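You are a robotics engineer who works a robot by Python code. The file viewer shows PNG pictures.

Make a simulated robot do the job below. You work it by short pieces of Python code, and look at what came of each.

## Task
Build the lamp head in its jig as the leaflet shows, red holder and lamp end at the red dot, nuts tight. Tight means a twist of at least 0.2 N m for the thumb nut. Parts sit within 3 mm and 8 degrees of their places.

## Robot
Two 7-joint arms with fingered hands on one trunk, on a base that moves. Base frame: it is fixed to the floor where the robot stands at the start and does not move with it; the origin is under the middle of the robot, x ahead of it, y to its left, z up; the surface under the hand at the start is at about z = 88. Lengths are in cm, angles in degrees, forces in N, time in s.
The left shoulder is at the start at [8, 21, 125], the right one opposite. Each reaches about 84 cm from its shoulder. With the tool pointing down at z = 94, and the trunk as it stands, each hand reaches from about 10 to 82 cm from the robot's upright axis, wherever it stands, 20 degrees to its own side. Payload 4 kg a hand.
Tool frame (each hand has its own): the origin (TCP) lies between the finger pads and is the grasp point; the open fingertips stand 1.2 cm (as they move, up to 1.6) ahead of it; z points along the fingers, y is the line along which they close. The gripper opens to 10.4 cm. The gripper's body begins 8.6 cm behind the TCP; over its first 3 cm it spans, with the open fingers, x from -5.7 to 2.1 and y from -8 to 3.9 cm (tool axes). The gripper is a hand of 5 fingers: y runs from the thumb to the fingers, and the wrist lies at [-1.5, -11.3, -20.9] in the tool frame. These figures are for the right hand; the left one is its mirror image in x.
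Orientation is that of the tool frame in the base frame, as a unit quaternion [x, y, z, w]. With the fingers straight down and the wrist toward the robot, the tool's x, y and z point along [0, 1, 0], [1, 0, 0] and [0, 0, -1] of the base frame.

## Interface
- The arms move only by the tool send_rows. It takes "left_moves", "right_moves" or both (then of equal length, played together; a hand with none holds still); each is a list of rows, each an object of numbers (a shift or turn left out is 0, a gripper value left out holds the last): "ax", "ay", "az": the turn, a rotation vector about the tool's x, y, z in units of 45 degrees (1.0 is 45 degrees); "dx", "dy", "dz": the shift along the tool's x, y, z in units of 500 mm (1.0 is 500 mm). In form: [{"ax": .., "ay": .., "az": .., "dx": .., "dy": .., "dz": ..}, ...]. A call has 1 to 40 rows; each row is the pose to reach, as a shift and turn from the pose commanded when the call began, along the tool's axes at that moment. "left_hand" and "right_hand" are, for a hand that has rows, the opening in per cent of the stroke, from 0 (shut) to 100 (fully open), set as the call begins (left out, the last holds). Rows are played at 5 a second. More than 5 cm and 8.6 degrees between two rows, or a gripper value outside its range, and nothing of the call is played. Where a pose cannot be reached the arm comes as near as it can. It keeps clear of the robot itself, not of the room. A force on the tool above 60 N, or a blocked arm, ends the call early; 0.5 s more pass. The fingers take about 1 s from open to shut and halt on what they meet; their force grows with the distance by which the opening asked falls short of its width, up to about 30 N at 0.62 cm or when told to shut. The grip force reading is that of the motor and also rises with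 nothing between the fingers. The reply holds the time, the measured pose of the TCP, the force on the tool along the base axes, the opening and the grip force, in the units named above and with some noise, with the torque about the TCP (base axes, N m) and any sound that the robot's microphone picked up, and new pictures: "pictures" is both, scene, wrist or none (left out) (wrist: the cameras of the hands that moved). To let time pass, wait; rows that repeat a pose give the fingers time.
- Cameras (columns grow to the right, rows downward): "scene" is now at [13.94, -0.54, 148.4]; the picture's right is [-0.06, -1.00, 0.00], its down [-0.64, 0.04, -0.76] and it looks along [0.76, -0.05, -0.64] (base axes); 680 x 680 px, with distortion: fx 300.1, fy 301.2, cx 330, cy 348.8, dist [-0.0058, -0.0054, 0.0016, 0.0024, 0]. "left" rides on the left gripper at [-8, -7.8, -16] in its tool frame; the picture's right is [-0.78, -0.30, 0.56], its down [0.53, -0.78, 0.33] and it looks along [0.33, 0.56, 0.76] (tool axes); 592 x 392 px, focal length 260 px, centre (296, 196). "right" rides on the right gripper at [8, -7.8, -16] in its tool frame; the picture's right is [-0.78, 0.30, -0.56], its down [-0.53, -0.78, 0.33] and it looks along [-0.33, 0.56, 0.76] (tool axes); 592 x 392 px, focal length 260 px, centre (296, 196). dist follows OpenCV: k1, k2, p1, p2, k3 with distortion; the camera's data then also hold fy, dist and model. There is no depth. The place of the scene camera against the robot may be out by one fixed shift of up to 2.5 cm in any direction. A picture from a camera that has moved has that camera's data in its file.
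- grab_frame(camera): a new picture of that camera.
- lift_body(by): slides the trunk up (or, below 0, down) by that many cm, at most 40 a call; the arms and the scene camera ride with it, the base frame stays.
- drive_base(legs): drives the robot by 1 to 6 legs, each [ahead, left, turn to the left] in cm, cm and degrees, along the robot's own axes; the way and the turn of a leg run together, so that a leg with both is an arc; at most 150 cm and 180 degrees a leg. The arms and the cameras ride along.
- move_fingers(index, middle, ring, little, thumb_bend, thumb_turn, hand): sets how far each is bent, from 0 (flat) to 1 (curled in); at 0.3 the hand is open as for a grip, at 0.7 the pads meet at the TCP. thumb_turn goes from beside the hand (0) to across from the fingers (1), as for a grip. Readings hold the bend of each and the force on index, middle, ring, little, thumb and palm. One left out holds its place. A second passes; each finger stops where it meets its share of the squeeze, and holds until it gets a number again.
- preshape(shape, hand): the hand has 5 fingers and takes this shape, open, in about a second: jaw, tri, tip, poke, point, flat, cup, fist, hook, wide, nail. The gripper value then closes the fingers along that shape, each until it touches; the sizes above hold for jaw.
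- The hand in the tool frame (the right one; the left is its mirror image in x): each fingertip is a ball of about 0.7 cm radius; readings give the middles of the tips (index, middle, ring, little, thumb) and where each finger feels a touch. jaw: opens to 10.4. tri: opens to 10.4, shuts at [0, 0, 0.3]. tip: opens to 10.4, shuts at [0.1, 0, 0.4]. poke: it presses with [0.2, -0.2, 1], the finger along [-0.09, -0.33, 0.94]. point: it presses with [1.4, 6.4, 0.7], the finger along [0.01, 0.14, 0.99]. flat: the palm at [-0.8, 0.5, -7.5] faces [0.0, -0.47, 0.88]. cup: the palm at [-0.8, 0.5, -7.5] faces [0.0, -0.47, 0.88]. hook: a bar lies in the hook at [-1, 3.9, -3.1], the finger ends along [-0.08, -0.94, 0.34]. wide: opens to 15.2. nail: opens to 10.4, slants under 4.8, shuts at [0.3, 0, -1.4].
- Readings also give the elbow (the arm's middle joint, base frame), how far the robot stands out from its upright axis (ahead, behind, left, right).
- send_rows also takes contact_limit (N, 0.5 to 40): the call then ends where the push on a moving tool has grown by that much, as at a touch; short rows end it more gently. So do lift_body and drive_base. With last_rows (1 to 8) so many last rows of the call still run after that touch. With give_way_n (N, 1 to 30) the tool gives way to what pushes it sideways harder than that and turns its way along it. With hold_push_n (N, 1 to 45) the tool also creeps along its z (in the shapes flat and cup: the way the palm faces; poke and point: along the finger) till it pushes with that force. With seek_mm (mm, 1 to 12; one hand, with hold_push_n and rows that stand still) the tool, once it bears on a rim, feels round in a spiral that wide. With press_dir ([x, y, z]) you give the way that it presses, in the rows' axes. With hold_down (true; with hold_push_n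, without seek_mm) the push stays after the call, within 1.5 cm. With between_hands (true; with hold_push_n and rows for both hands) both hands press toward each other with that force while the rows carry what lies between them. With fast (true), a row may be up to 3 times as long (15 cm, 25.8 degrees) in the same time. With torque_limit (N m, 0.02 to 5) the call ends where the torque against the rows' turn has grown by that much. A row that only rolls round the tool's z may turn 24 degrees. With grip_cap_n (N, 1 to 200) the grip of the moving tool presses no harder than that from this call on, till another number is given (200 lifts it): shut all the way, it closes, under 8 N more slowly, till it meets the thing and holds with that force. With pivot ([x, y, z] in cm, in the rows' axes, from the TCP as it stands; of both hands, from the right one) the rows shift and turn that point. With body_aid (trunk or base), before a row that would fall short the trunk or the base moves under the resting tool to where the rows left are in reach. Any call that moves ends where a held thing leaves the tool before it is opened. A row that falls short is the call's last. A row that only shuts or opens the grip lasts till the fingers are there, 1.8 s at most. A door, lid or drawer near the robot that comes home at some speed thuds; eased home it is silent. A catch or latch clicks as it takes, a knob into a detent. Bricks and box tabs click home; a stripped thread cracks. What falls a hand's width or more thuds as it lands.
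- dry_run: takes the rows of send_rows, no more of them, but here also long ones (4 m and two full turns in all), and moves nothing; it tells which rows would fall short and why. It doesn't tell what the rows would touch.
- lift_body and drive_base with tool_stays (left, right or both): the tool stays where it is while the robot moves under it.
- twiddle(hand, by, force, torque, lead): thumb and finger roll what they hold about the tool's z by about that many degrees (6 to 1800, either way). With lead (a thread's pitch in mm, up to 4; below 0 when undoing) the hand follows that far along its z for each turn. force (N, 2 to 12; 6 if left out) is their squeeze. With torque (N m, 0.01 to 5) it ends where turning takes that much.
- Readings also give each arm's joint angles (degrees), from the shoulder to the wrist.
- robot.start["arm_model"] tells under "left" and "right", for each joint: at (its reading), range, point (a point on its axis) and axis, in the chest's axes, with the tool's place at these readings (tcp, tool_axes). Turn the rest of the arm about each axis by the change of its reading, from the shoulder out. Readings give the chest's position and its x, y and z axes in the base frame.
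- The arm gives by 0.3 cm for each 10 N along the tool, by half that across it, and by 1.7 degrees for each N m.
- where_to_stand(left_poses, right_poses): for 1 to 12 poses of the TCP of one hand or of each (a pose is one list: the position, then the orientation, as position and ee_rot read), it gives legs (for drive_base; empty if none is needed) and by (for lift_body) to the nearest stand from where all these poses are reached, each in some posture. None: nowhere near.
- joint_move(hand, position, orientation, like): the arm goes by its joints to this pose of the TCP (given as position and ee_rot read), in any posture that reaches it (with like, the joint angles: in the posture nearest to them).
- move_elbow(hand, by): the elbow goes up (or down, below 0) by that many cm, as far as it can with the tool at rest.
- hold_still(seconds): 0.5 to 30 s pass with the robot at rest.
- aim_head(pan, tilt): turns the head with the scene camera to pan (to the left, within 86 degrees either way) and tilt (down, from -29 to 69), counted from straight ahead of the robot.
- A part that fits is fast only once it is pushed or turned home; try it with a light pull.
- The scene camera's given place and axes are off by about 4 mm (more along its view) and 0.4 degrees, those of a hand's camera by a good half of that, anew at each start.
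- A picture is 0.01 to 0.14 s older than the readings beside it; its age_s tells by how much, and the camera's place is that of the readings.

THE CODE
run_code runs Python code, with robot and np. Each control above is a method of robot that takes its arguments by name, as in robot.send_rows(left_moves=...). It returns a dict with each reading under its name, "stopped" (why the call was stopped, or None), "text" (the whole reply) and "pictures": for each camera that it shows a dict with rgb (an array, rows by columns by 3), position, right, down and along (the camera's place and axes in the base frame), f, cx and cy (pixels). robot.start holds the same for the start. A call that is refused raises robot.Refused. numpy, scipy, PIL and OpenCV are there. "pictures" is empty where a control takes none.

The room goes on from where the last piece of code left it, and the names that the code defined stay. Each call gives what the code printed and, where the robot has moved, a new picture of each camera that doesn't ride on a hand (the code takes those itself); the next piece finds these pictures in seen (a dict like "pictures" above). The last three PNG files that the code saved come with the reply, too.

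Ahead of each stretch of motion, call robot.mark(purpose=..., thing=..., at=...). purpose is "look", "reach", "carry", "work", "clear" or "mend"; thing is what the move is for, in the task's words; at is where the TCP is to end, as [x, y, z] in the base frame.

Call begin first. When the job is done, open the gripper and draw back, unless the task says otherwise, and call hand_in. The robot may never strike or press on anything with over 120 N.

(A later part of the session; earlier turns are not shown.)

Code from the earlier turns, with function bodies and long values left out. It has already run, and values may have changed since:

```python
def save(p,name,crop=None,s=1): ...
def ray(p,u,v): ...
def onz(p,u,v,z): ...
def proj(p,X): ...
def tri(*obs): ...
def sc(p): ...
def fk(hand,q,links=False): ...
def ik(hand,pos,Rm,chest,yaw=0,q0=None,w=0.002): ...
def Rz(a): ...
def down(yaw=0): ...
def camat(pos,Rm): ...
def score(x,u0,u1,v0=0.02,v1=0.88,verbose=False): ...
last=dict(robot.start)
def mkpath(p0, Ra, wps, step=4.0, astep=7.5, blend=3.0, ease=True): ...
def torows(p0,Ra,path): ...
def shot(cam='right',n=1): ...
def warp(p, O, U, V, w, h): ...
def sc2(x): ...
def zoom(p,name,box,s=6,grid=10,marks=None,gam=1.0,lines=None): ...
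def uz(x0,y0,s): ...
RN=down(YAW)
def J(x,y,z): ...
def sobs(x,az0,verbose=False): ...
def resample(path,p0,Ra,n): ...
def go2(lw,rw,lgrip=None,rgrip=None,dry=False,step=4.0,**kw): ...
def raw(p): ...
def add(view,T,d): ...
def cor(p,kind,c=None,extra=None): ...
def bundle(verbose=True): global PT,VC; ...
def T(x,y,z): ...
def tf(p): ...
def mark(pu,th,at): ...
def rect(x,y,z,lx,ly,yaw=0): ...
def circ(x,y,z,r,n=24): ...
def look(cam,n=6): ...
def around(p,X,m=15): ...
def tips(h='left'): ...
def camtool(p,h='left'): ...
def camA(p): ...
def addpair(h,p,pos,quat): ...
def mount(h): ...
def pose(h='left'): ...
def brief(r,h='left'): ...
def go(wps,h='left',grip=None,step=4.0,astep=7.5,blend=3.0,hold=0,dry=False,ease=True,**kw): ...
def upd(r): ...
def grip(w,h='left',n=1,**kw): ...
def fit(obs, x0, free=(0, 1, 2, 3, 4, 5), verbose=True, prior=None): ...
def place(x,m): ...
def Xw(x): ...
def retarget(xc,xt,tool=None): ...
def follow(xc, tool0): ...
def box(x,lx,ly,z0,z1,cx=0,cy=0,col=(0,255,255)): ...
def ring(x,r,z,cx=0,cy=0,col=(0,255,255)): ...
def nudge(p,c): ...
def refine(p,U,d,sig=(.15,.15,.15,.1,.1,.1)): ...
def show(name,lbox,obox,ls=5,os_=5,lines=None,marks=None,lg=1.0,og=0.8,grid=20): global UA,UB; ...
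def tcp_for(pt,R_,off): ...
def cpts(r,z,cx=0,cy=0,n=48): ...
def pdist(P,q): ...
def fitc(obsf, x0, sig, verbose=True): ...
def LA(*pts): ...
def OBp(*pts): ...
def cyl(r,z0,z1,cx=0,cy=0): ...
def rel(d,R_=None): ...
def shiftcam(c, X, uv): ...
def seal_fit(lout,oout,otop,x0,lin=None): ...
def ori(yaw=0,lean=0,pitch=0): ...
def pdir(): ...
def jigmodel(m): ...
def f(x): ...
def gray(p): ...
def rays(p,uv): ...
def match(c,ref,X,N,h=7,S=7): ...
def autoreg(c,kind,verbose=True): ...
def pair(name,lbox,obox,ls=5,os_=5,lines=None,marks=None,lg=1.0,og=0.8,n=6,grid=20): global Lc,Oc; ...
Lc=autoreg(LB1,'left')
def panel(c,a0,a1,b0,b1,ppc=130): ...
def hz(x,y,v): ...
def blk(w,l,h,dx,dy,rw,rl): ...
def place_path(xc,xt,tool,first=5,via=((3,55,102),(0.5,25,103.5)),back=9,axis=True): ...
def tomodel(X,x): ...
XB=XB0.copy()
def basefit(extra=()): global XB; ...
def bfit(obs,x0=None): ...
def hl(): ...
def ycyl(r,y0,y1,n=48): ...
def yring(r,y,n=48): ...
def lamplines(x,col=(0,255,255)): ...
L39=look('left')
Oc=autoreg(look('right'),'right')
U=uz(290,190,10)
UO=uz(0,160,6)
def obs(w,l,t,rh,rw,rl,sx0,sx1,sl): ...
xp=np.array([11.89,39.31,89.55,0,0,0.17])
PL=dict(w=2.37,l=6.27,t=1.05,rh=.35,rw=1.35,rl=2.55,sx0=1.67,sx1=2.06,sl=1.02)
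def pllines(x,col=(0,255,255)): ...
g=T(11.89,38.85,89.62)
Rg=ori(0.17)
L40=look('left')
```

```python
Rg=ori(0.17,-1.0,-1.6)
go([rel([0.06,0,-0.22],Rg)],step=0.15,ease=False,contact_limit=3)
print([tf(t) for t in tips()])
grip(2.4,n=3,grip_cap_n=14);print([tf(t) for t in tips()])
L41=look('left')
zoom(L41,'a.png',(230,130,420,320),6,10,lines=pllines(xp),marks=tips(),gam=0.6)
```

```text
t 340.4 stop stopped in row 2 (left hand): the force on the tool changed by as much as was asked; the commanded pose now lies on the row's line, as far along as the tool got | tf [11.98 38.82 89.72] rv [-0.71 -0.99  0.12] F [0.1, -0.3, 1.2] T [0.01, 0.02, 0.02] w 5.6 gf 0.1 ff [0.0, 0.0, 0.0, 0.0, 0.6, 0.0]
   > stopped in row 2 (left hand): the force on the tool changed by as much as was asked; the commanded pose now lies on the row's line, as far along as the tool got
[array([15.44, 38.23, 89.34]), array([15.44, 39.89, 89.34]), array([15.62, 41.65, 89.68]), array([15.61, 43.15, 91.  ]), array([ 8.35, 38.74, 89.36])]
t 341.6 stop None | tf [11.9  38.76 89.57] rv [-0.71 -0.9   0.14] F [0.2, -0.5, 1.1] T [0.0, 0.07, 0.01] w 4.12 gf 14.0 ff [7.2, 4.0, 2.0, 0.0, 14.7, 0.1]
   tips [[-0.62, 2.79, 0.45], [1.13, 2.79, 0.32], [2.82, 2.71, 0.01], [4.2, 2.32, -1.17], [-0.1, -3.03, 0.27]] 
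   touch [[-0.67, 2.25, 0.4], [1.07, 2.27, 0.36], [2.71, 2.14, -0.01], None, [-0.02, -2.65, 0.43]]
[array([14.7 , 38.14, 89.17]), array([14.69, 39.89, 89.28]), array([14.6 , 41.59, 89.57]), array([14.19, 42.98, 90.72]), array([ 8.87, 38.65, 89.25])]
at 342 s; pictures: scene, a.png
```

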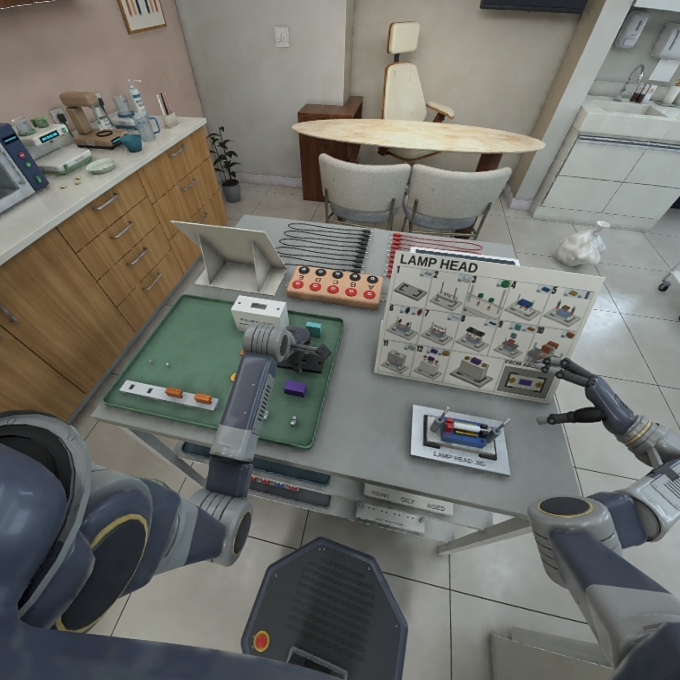

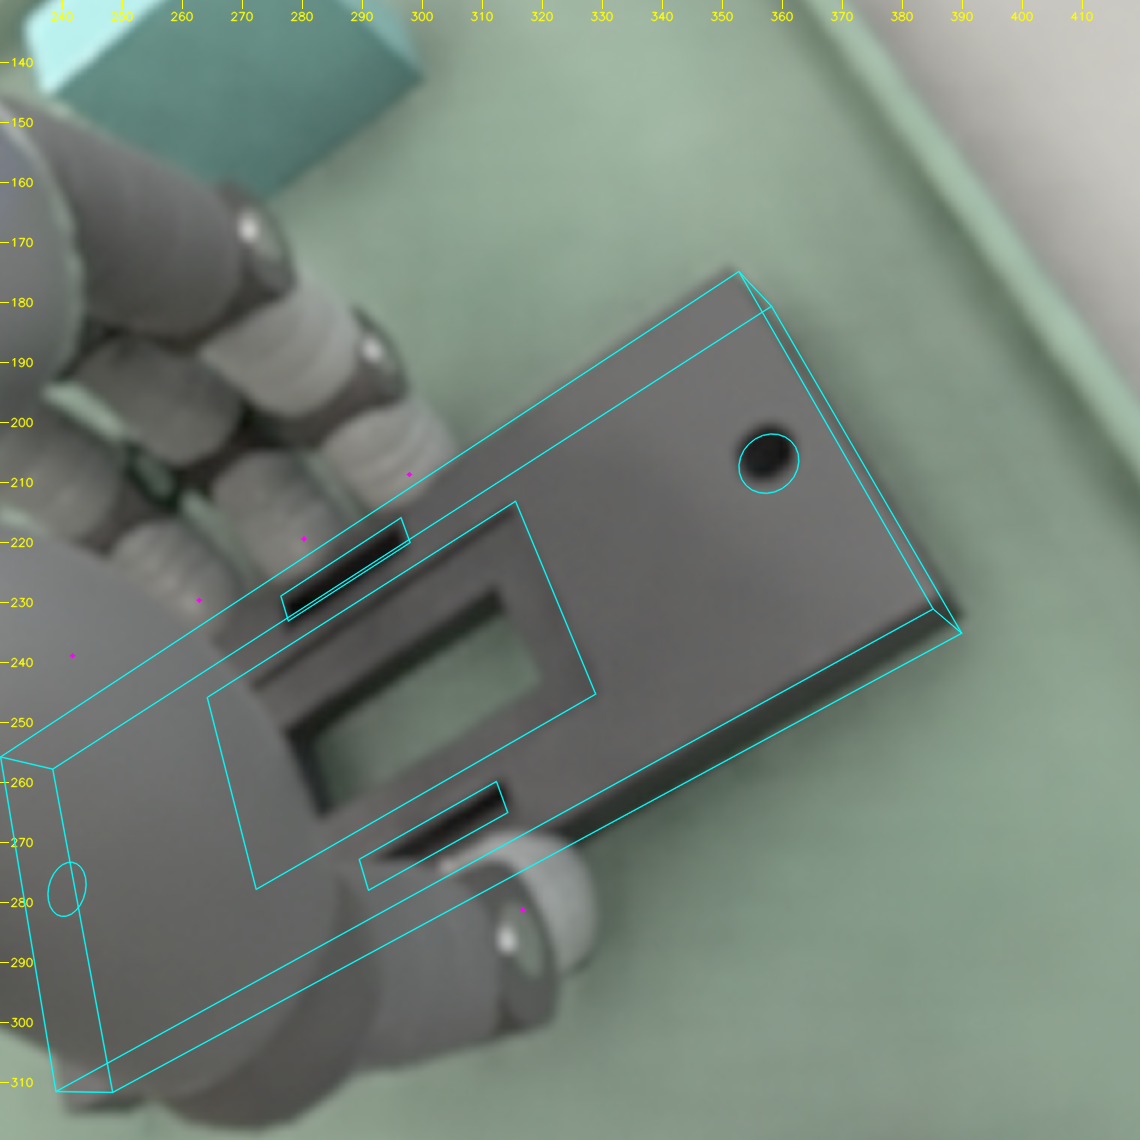

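```python
tool0=pose();p,R_=tool0
xp0=np.array([11.87,39.27,89.55,0,0,1.5])
xt=np.array([-0.45,-0.04,102.85,0,0,-0.34])
g,Rg=retarget(xp0,xt,tool0);print(tf(g))
mark('carry','black plate',g-[0,0,6.1])
go([(p+[0,0,6],R_),(T(3,29,103),Rg),(T(tf(g)[0],8,104.5),Rg),(np.r_[g[:2],104.2],Rg),(g,Rg)],blend=2.5)
xp1=follow(xp0,tool0);print(xp1)
def postlines(x=None,col=(255,0,255)):
    x=XB if x is None else x
    return [(place(x,[[0,s*5.5,4.6],[0,s*5.5,9.81]]),col) for s in(1,-1)]+ring(x,.275,9.81,0,5.5,col)+ring(x,.275,9.81,0,-5.5,col)
pair('a.png',(250,150,420,320),(0,80,160,260),ls=5,os_=5,lines=lambda:pllines(xp1)+postlines(),lg=0.6,og=0.6)
```

```text
[ -0.44  -0.55 102.87]
t 345.8 stop None | tf [ -0.32  -0.4  102.79] rv [-0.9  -0.93 -1.87] F [0.3, 0.1, -1.8] T [-0.03, 0.0, -0.03] w 4.08 gf 13.6 ff [7.0, 4.4, 1.8, 0.0, 13.2, 0.0]
[ -0.33   0.11 102.77  -0.18  -0.04  -0.51]
left reg n 18 [0.05 0.07 0.19 0.04 0.08 0.04] med err 0.14 max 0.5
right reg n 32 [-0.2   0.17  0.03 -0.1   0.    0.04] med err 0.09 max 0.2
at 346 s; pictures: scene, a.png
```

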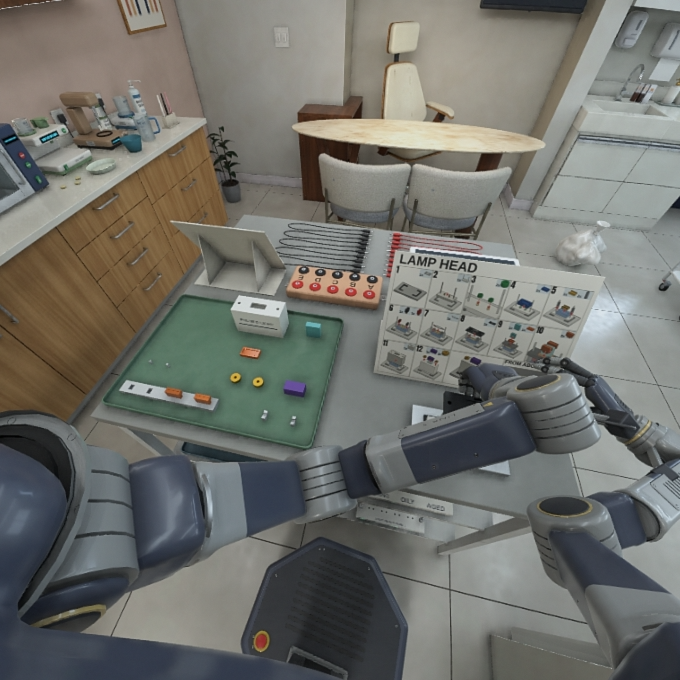

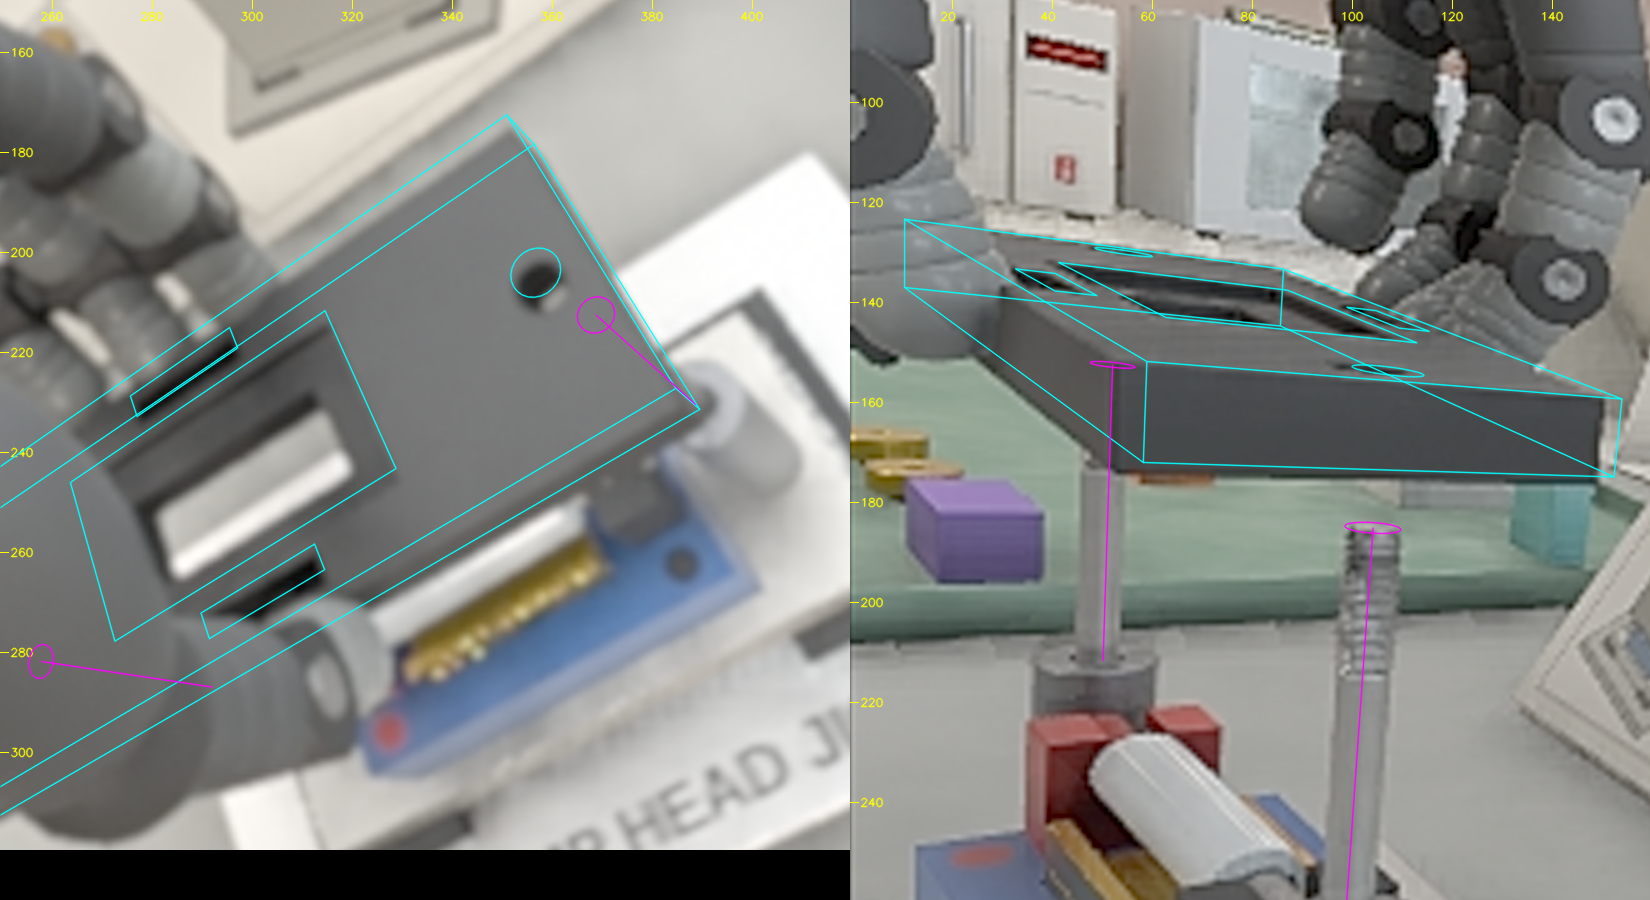

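```python
zoom(Lc,'a.png',(270,165,405,285),9,10,gam=0.7)
zoom(Oc,'b.png',(10,115,165,225),9,10,gam=0.55)
```

```text
at 346 s; pictures: a.png, b.png
```

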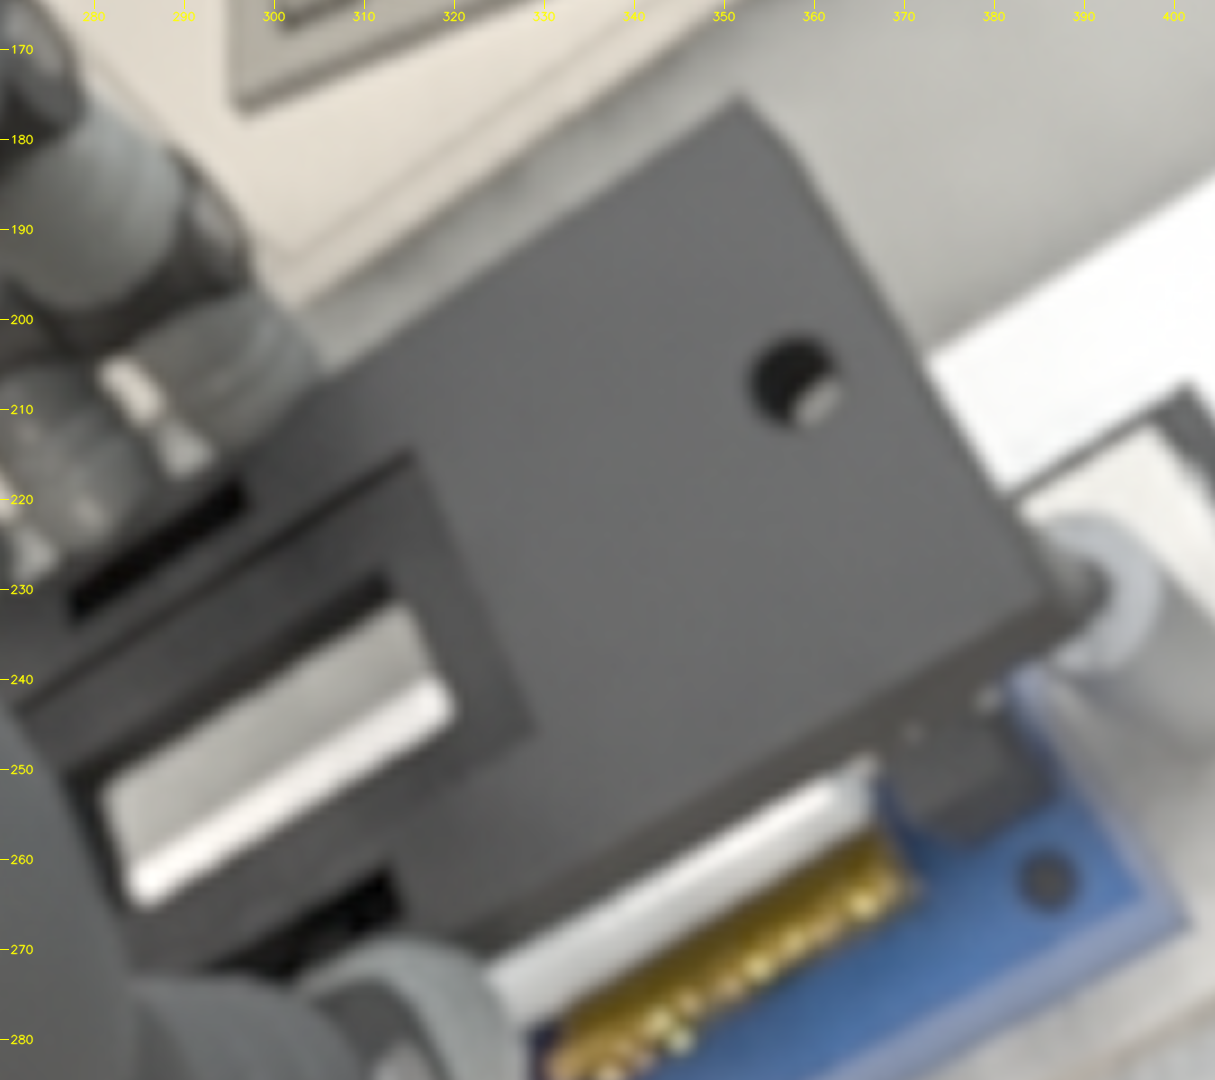

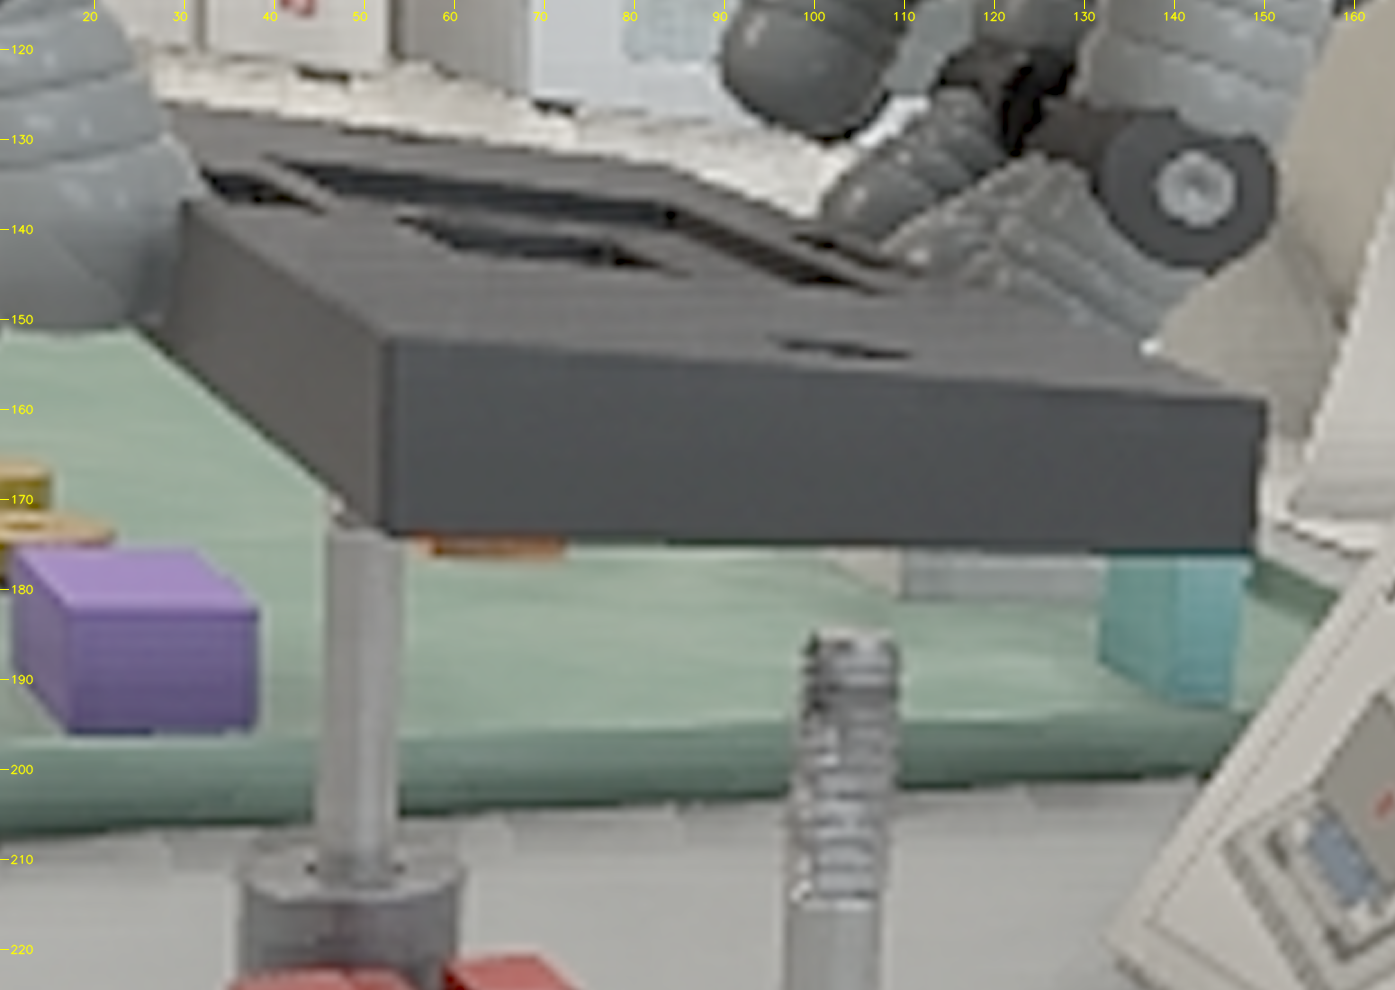

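```python
U=uz(270,165,9);UO=uz(10,115,9)
def obs(w,l,t,rh,rw,rl):
    return [(Lc,[[w,-l,0],[-w,-l,0]],[U(738,90),U(1050,592)],'p'),
       (Lc,[[w,-l,0],[w,l,0]],[U(600,187),U(350,368)],'c'),
       (Lc,[[-w,-l,0],[-w,l,0]],[U(800,735),U(520,900)],'c'),
       (Lc,[[-w,-l,-t],[-w,l,-t]],[U(800,790),U(520,952)],'c'),
       (Lc,[[w,-l,-t],[-w,-l,-t]],[U(860,255),U(980,450)],'c'),
       (Lc,cpts(rh,0,0,-5.5),[U(*q) for q in[(750,385),(797,335),(842,383),(795,432)]],'c'),
       (Lc,[[rw,-rl,0],[-rw,-rl,0]],[U(412,450),U(540,732)],'p'),
       (Oc,[[-w,-l,0],[-w,-l,-t],[w,-l,0],[w,-l,-t],[w,l,0],[0,-5.5,0]],[UO(*q) for q in[(389,338),(385,535),(1269,401),(1256,553),(675,166),(843,348)]],'p'),
       (Oc,[[-w,-l,-t],[-w,l,-t]],[UO(140,330),UO(300,465)],'c'),
       (Oc,[[-w,-l,0],[-w,l,0]],[UO(210,205),UO(300,272)],'c'),
       (Oc,[[-w,l,0],[w,l,0]],[UO(180,105),UO(500,143)],'c'),
       (Oc,[[-rw,rl,0],[rw,rl,0]],[UO(265,155),UO(680,203)],'p')]
xf=fitc(obs,np.r_[xp1,2.37,6.27,1.05,.35,1.35,2.55],[.5,.5,.5,3,3,3,.05,.05,.1,.05,.05,.05])
print('holes',tf(place(xf[:6],[[0,5.5,-xf[8]]])[0]),tf(place(xf[:6],[[0,-5.5,-xf[8]]])[0]))
ex=[(Oc,[[0,-5.5,4],[0,-5.5,9.8]],[UO(854,660),UO(833,950)],'c'),(Oc,[[0,5.5,4],[0,5.5,9.8]],[UO(365,560),UO(355,830)],'c'),(Oc,[[0,-5.5,9.81]],[UO(855,634)],'p')]
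basefit(ex)
print('posts',tf(place(XB,[[0,5.5,9.8]])[0]),tf(place(XB,[[0,-5.5,9.8]])[0]))
```

```text
fit [ -0.49   0.12 102.76  -0.09  -0.45  -1.03   2.37   6.26   1.13   0.36   1.34   2.53] 
 sd [0.01 0.02 0.01 0.1  0.22 0.13 0.01 0.02 0.02 0.02 0.02 0.03] 
 res [[0.6, 0.1, -0.2, 0.3], [0.1, -0.9], [0.1, -0.4], [0.7, 0.2], [0.2, 0.1], [-0.2, -0.2, 0.1, 0.7], [-0.1, -0.7, -0.3, -0.1], [0.3, -0.2, 0.2, -0.2, -0.1, -0.0, -0.2, -0.0, 0.3, -0.1, -0.3, 0.3], [0.2, -0.2], [1.4, 0.5], [0.3, 0.0], [-0.2, 0.1, -0.3, 0.1]]
holes [ -0.38   5.62 101.63] [ -0.58  -5.38 101.64]
fit [-0.48 -0.08 91.07  0.    0.    0.11] 
 sd [0.01 0.03 0.   0.   0.   0.09] 
 res [[0.1, 0.1], [0.0, -0.2], [-0.0, 0.2], [0.3, -0.4], [-0.1, -0.3], [0.4, 0.4], [0.6, 0.0]]
posts [ -0.49   5.42 100.87] [ -0.47  -5.58 100.87]
at 346 s; pictures: none, as the robot has not moved
```

```python
tool1=pose();xpf=xf[:6].copy()
g,Rg=retarget(xpf,[-0.48,-0.08,102.25,0,0,0.11],tool1)
go([(g,Rg)],step=0.3,astep=0.8,ease=False,contact_limit=3)
xp2=follow(xpf,tool1);print(xp2)
PL['t']=1.12
def pllines(x,col=(0,255,255)):
    L=box(x,4.74,12.52,-1.12,0,col=col)+ring(x,.36,0,0,5.5,col)+ring(x,.36,0,0,-5.5,col)
    for lx,ly,cx in[(2.7,5.1,0),(.39,2.04,1.865),(.39,2.04,-1.865)]:L+=box(x,lx,ly,0,0,cx,0,col)[:1]
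    return L
pair('a.png',(320,165,400,245),(20,130,160,220),ls=8,os_=7,lines=lambda:pllines(xp2)+postlines(),lg=0.6,og=0.6,grid=10)
```

```text
t 346.6 stop None | tf [ -0.35  -0.55 102.38] rv [-0.35 -0.4  -0.69] F [-0.3, 0.3, -1.8] T [0.01, 0.02, -0.02] w 4.08 gf 14.1 ff [7.0, 4.4, 1.6, 0.0, 13.1, 0.1]
[ -0.53  -0.03 102.36   0.46   0.09   0.14]
left reg n 18 [0.07 0.05 0.14 0.06 0.08 0.09] med err 0.11 max 0.5
right reg n 32 [-0.21  0.17  0.03 -0.1  -0.    0.04] med err 0.09 max 0.2
at 347 s; pictures: scene, a.png
```

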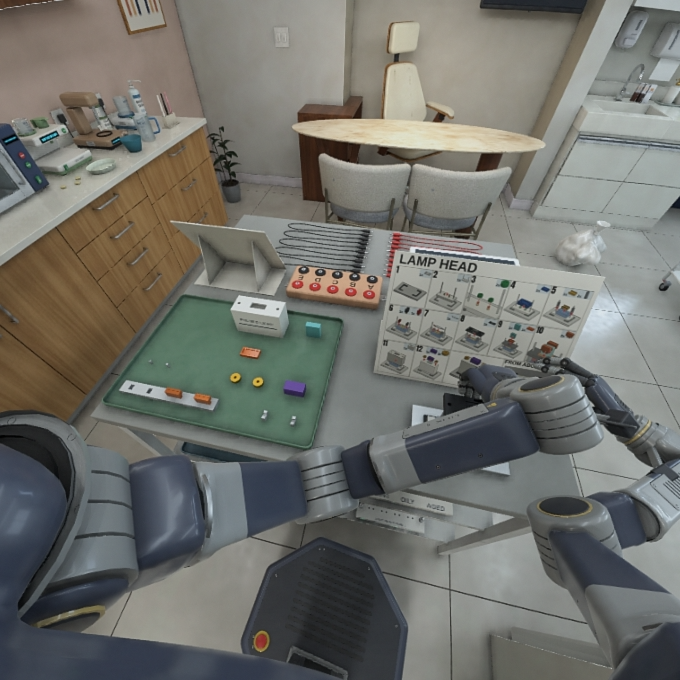

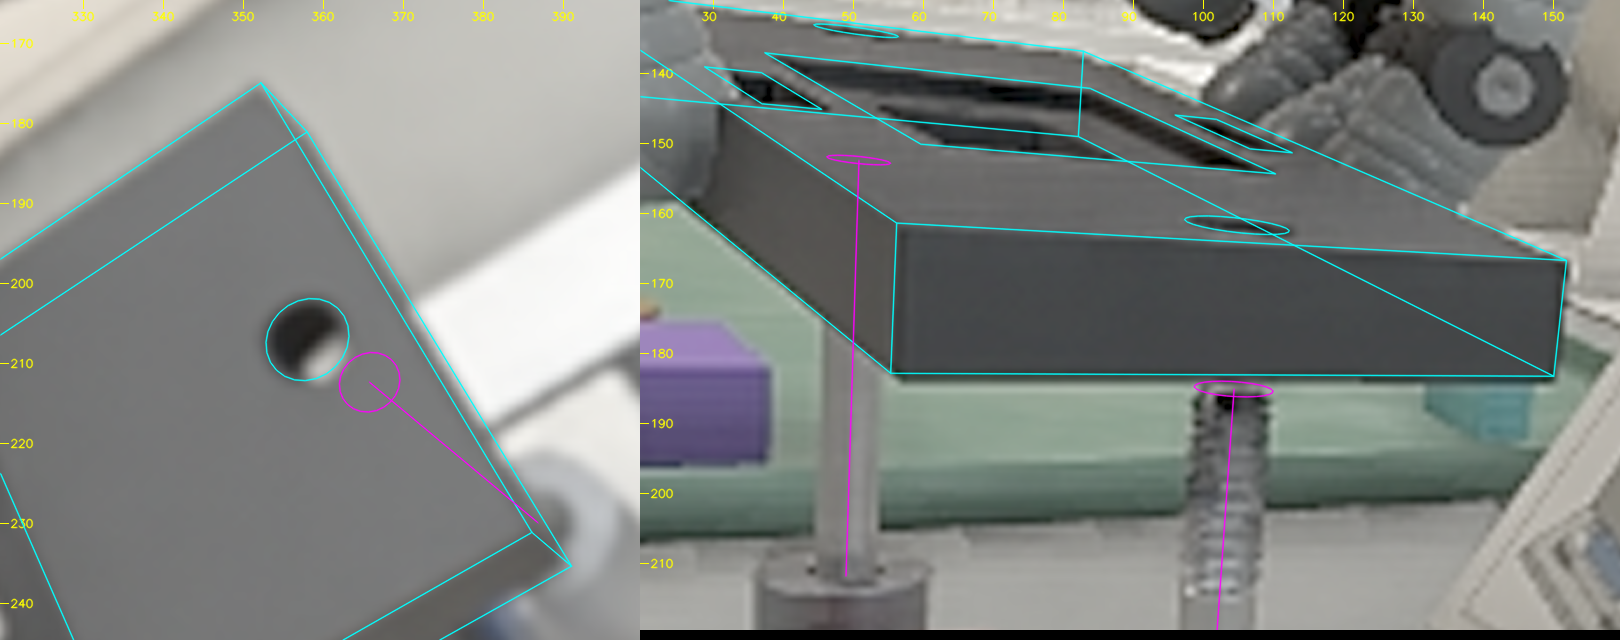

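```python
tool2=pose();xpa=xp2+[0.04,-0.02,-0.03,0,0,0]
g,Rg=retarget(xpa,[-0.48,-0.08,101.2,0.1,0,0.11],tool2)
go([(g,Rg)],step=0.2,astep=0.8,ease=False,contact_limit=3)
xp3=follow(xpa,tool2);print(xp3)
pair('a.png',(320,165,400,245),(20,140,160,230),ls=8,os_=7,lines=lambda:pllines(xp3)+postlines(),lg=0.6,og=0.6,grid=10)
```

```text
t 348.2 stop None | tf [ -0.29  -0.67 101.14] rv [-0.95 -0.51 -0.58] F [-0.6, 0.9, -0.9] T [0.01, 0.02, -0.01] w 4.04 gf 13.7 ff [7.0, 4.4, 1.5, 0.0, 13.0, 0.1]
[ -0.43  -0.17 101.08  -0.13  -0.01   0.25]
left reg n 18 [ 0.06  0.05  0.23 -0.02  0.08  0.01] med err 0.14 max 0.4
right reg n 32 [-0.2   0.17  0.03 -0.11  0.    0.04] med err 0.09 max 0.3
at 348 s; pictures: scene, a.png
```

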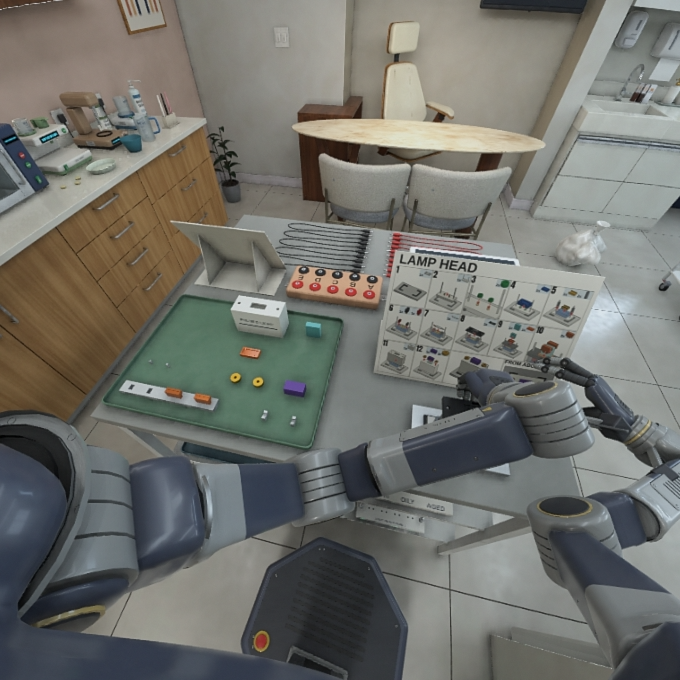

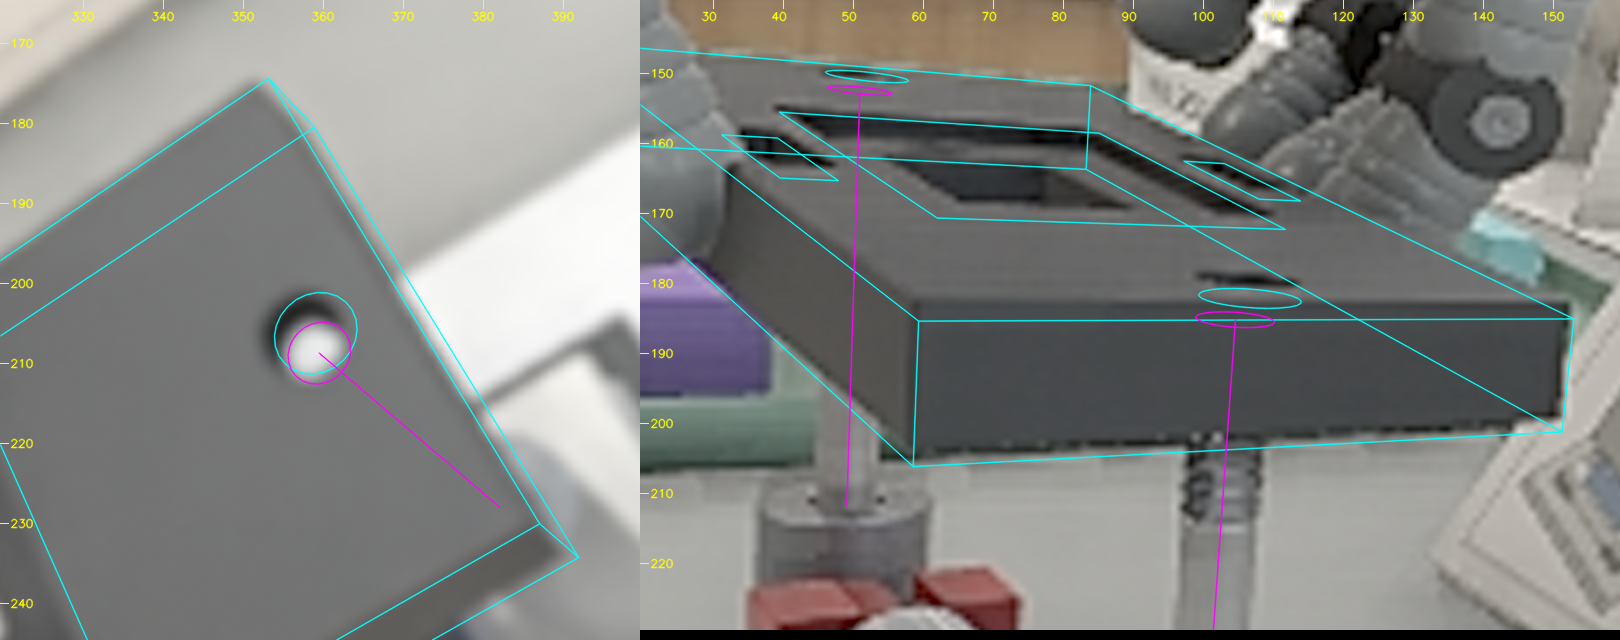

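```python
g,Rg=retarget(xpa,[-0.48,-0.1,96.6,0.0,0,0.11],tool2)
go([(g,Rg)],step=0.5,astep=0.8,ease=True,contact_limit=5)
xp3=follow(xpa,tool2);print(xp3)
pair('a.png',(260,150,420,300),(0,150,170,320),ls=5,os_=5,lines=lambda:pllines(xp3)+postlines(),lg=0.6,og=0.6,grid=10)
```

```text
t 350.7 stop None | tf [-0.4  -0.62 97.01] rv [-1.02 -0.63 -0.68] F [0.3, -0.9, 2.0] T [0.02, -0.02, -0.01] w 4.04 gf 14.1 ff [7.2, 4.7, 1.8, 0.1, 13.0, 0.0]
[-0.54 -0.12 96.95 -0.21 -0.13  0.15]
left reg n 18 [-0.    0.05  0.19  0.06  0.1   0.16] med err 0.13 max 0.3
right reg n 32 [-0.22  0.15  0.03 -0.09 -0.01  0.04] med err 0.09 max 0.3
at 351 s; pictures: scene, a.png
```

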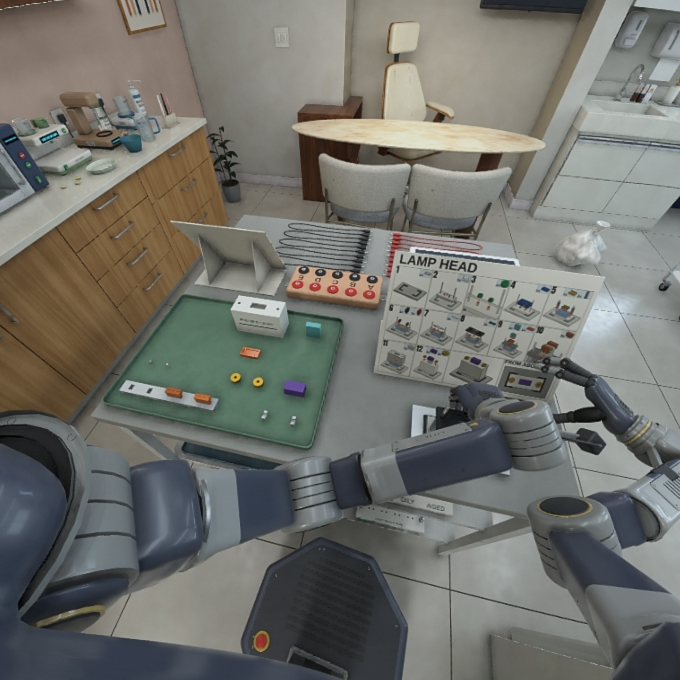

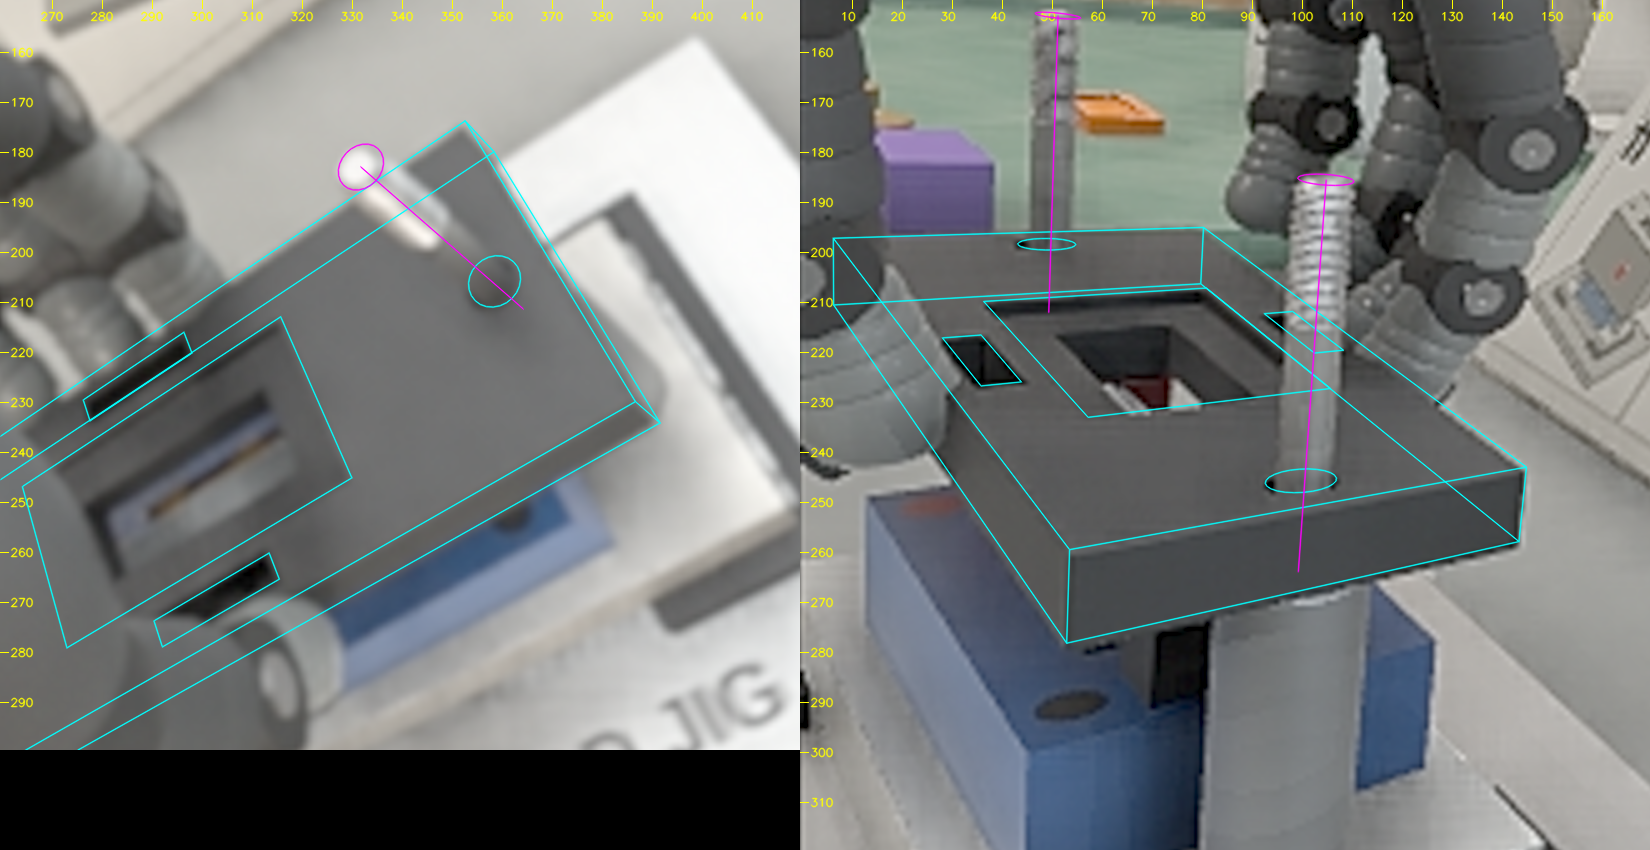

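```python
p,R_=pose()
mark('clear','black plate',p+[0,0,6.5])
grip(6.0,n=1)
go([(p+[0,0,5.6],R_),(T(0,7,103.3),RN)],step=3.0,blend=1.5)
g=T(11.9,52.8,88.1)
mark('reach','orange frame',g)
go([(T(2,30,102.5),RN),(T(10.2,48,96),RN),(T(11.0,52.8,93.0),RN)],blend=5)
r=upd(robot.preshape(shape='nail',hand='left'));brief(r)
L42=look('left')
zoom(L42,'a.png',(250,180,370,300),9,10,lines=[rect(11.79,52.74,89.26,2.5,4.9)],gam=1.0)
Oc=autoreg(look('right'),'right');zoom(Oc,'b.png',(0,160,170,340),6,20,lines=pllines(np.array([-0.48,-0.08,96.85,0,0,0.1])),gam=0.6)
```

```text
t 352.0 stop None | tf [-0.41 -0.64 96.74] rv [-0.96 -0.47 -0.62] F [0.0, 0.3, 0.1] T [0.0, 0.01, 0.04] w 5.9 gf 0.1 ff [0.0, 0.0, 0.0, 0.0, 0.0, 0.0]
   tips [[-0.58, 3.68, 0.45], [1.1, 3.67, 0.34], [2.79, 3.77, 0.08], [4.3, 3.85, -1.23], [-0.01, -3.85, 0.33]] 
   touch None
t 353.6 stop None | tf [ -0.02   6.99 103.4 ] rv [ 0.11 -0.2  -0.25] F [0.1, 0.4, 0.0] T [0.01, 0.03, 0.0] w 5.98 gf 0.0 ff [0.1, 0.0, 0.0, 0.0, 0.0, 0.0]
t 357.3 stop None | tf [10.87 52.95 93.03] rv [-0.09  0.27  0.25] F [0.2, 1.0, -0.1] T [0.02, 0.0, 0.0] w 5.97 gf 0.1 ff [0.1, 0.1, 0.0, 0.1, 0.0, 0.1]
t 358.2 stop None | tf [10.89 52.96 93.06] rv [-0.08  0.25  0.26] F [-0.6, 0.3, -0.4] T [0.02, -0.01, 0.0] w 9.67 gf 0.1 ff [0.1, 0.1, 0.0, 0.0, 0.0, 0.1]
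right reg n 32 [-0.08  0.25  0.02 -0.17 -0.12  0.01] med err 0.08 max 0.3
at 358 s; pictures: scene, a.png, b.png
```

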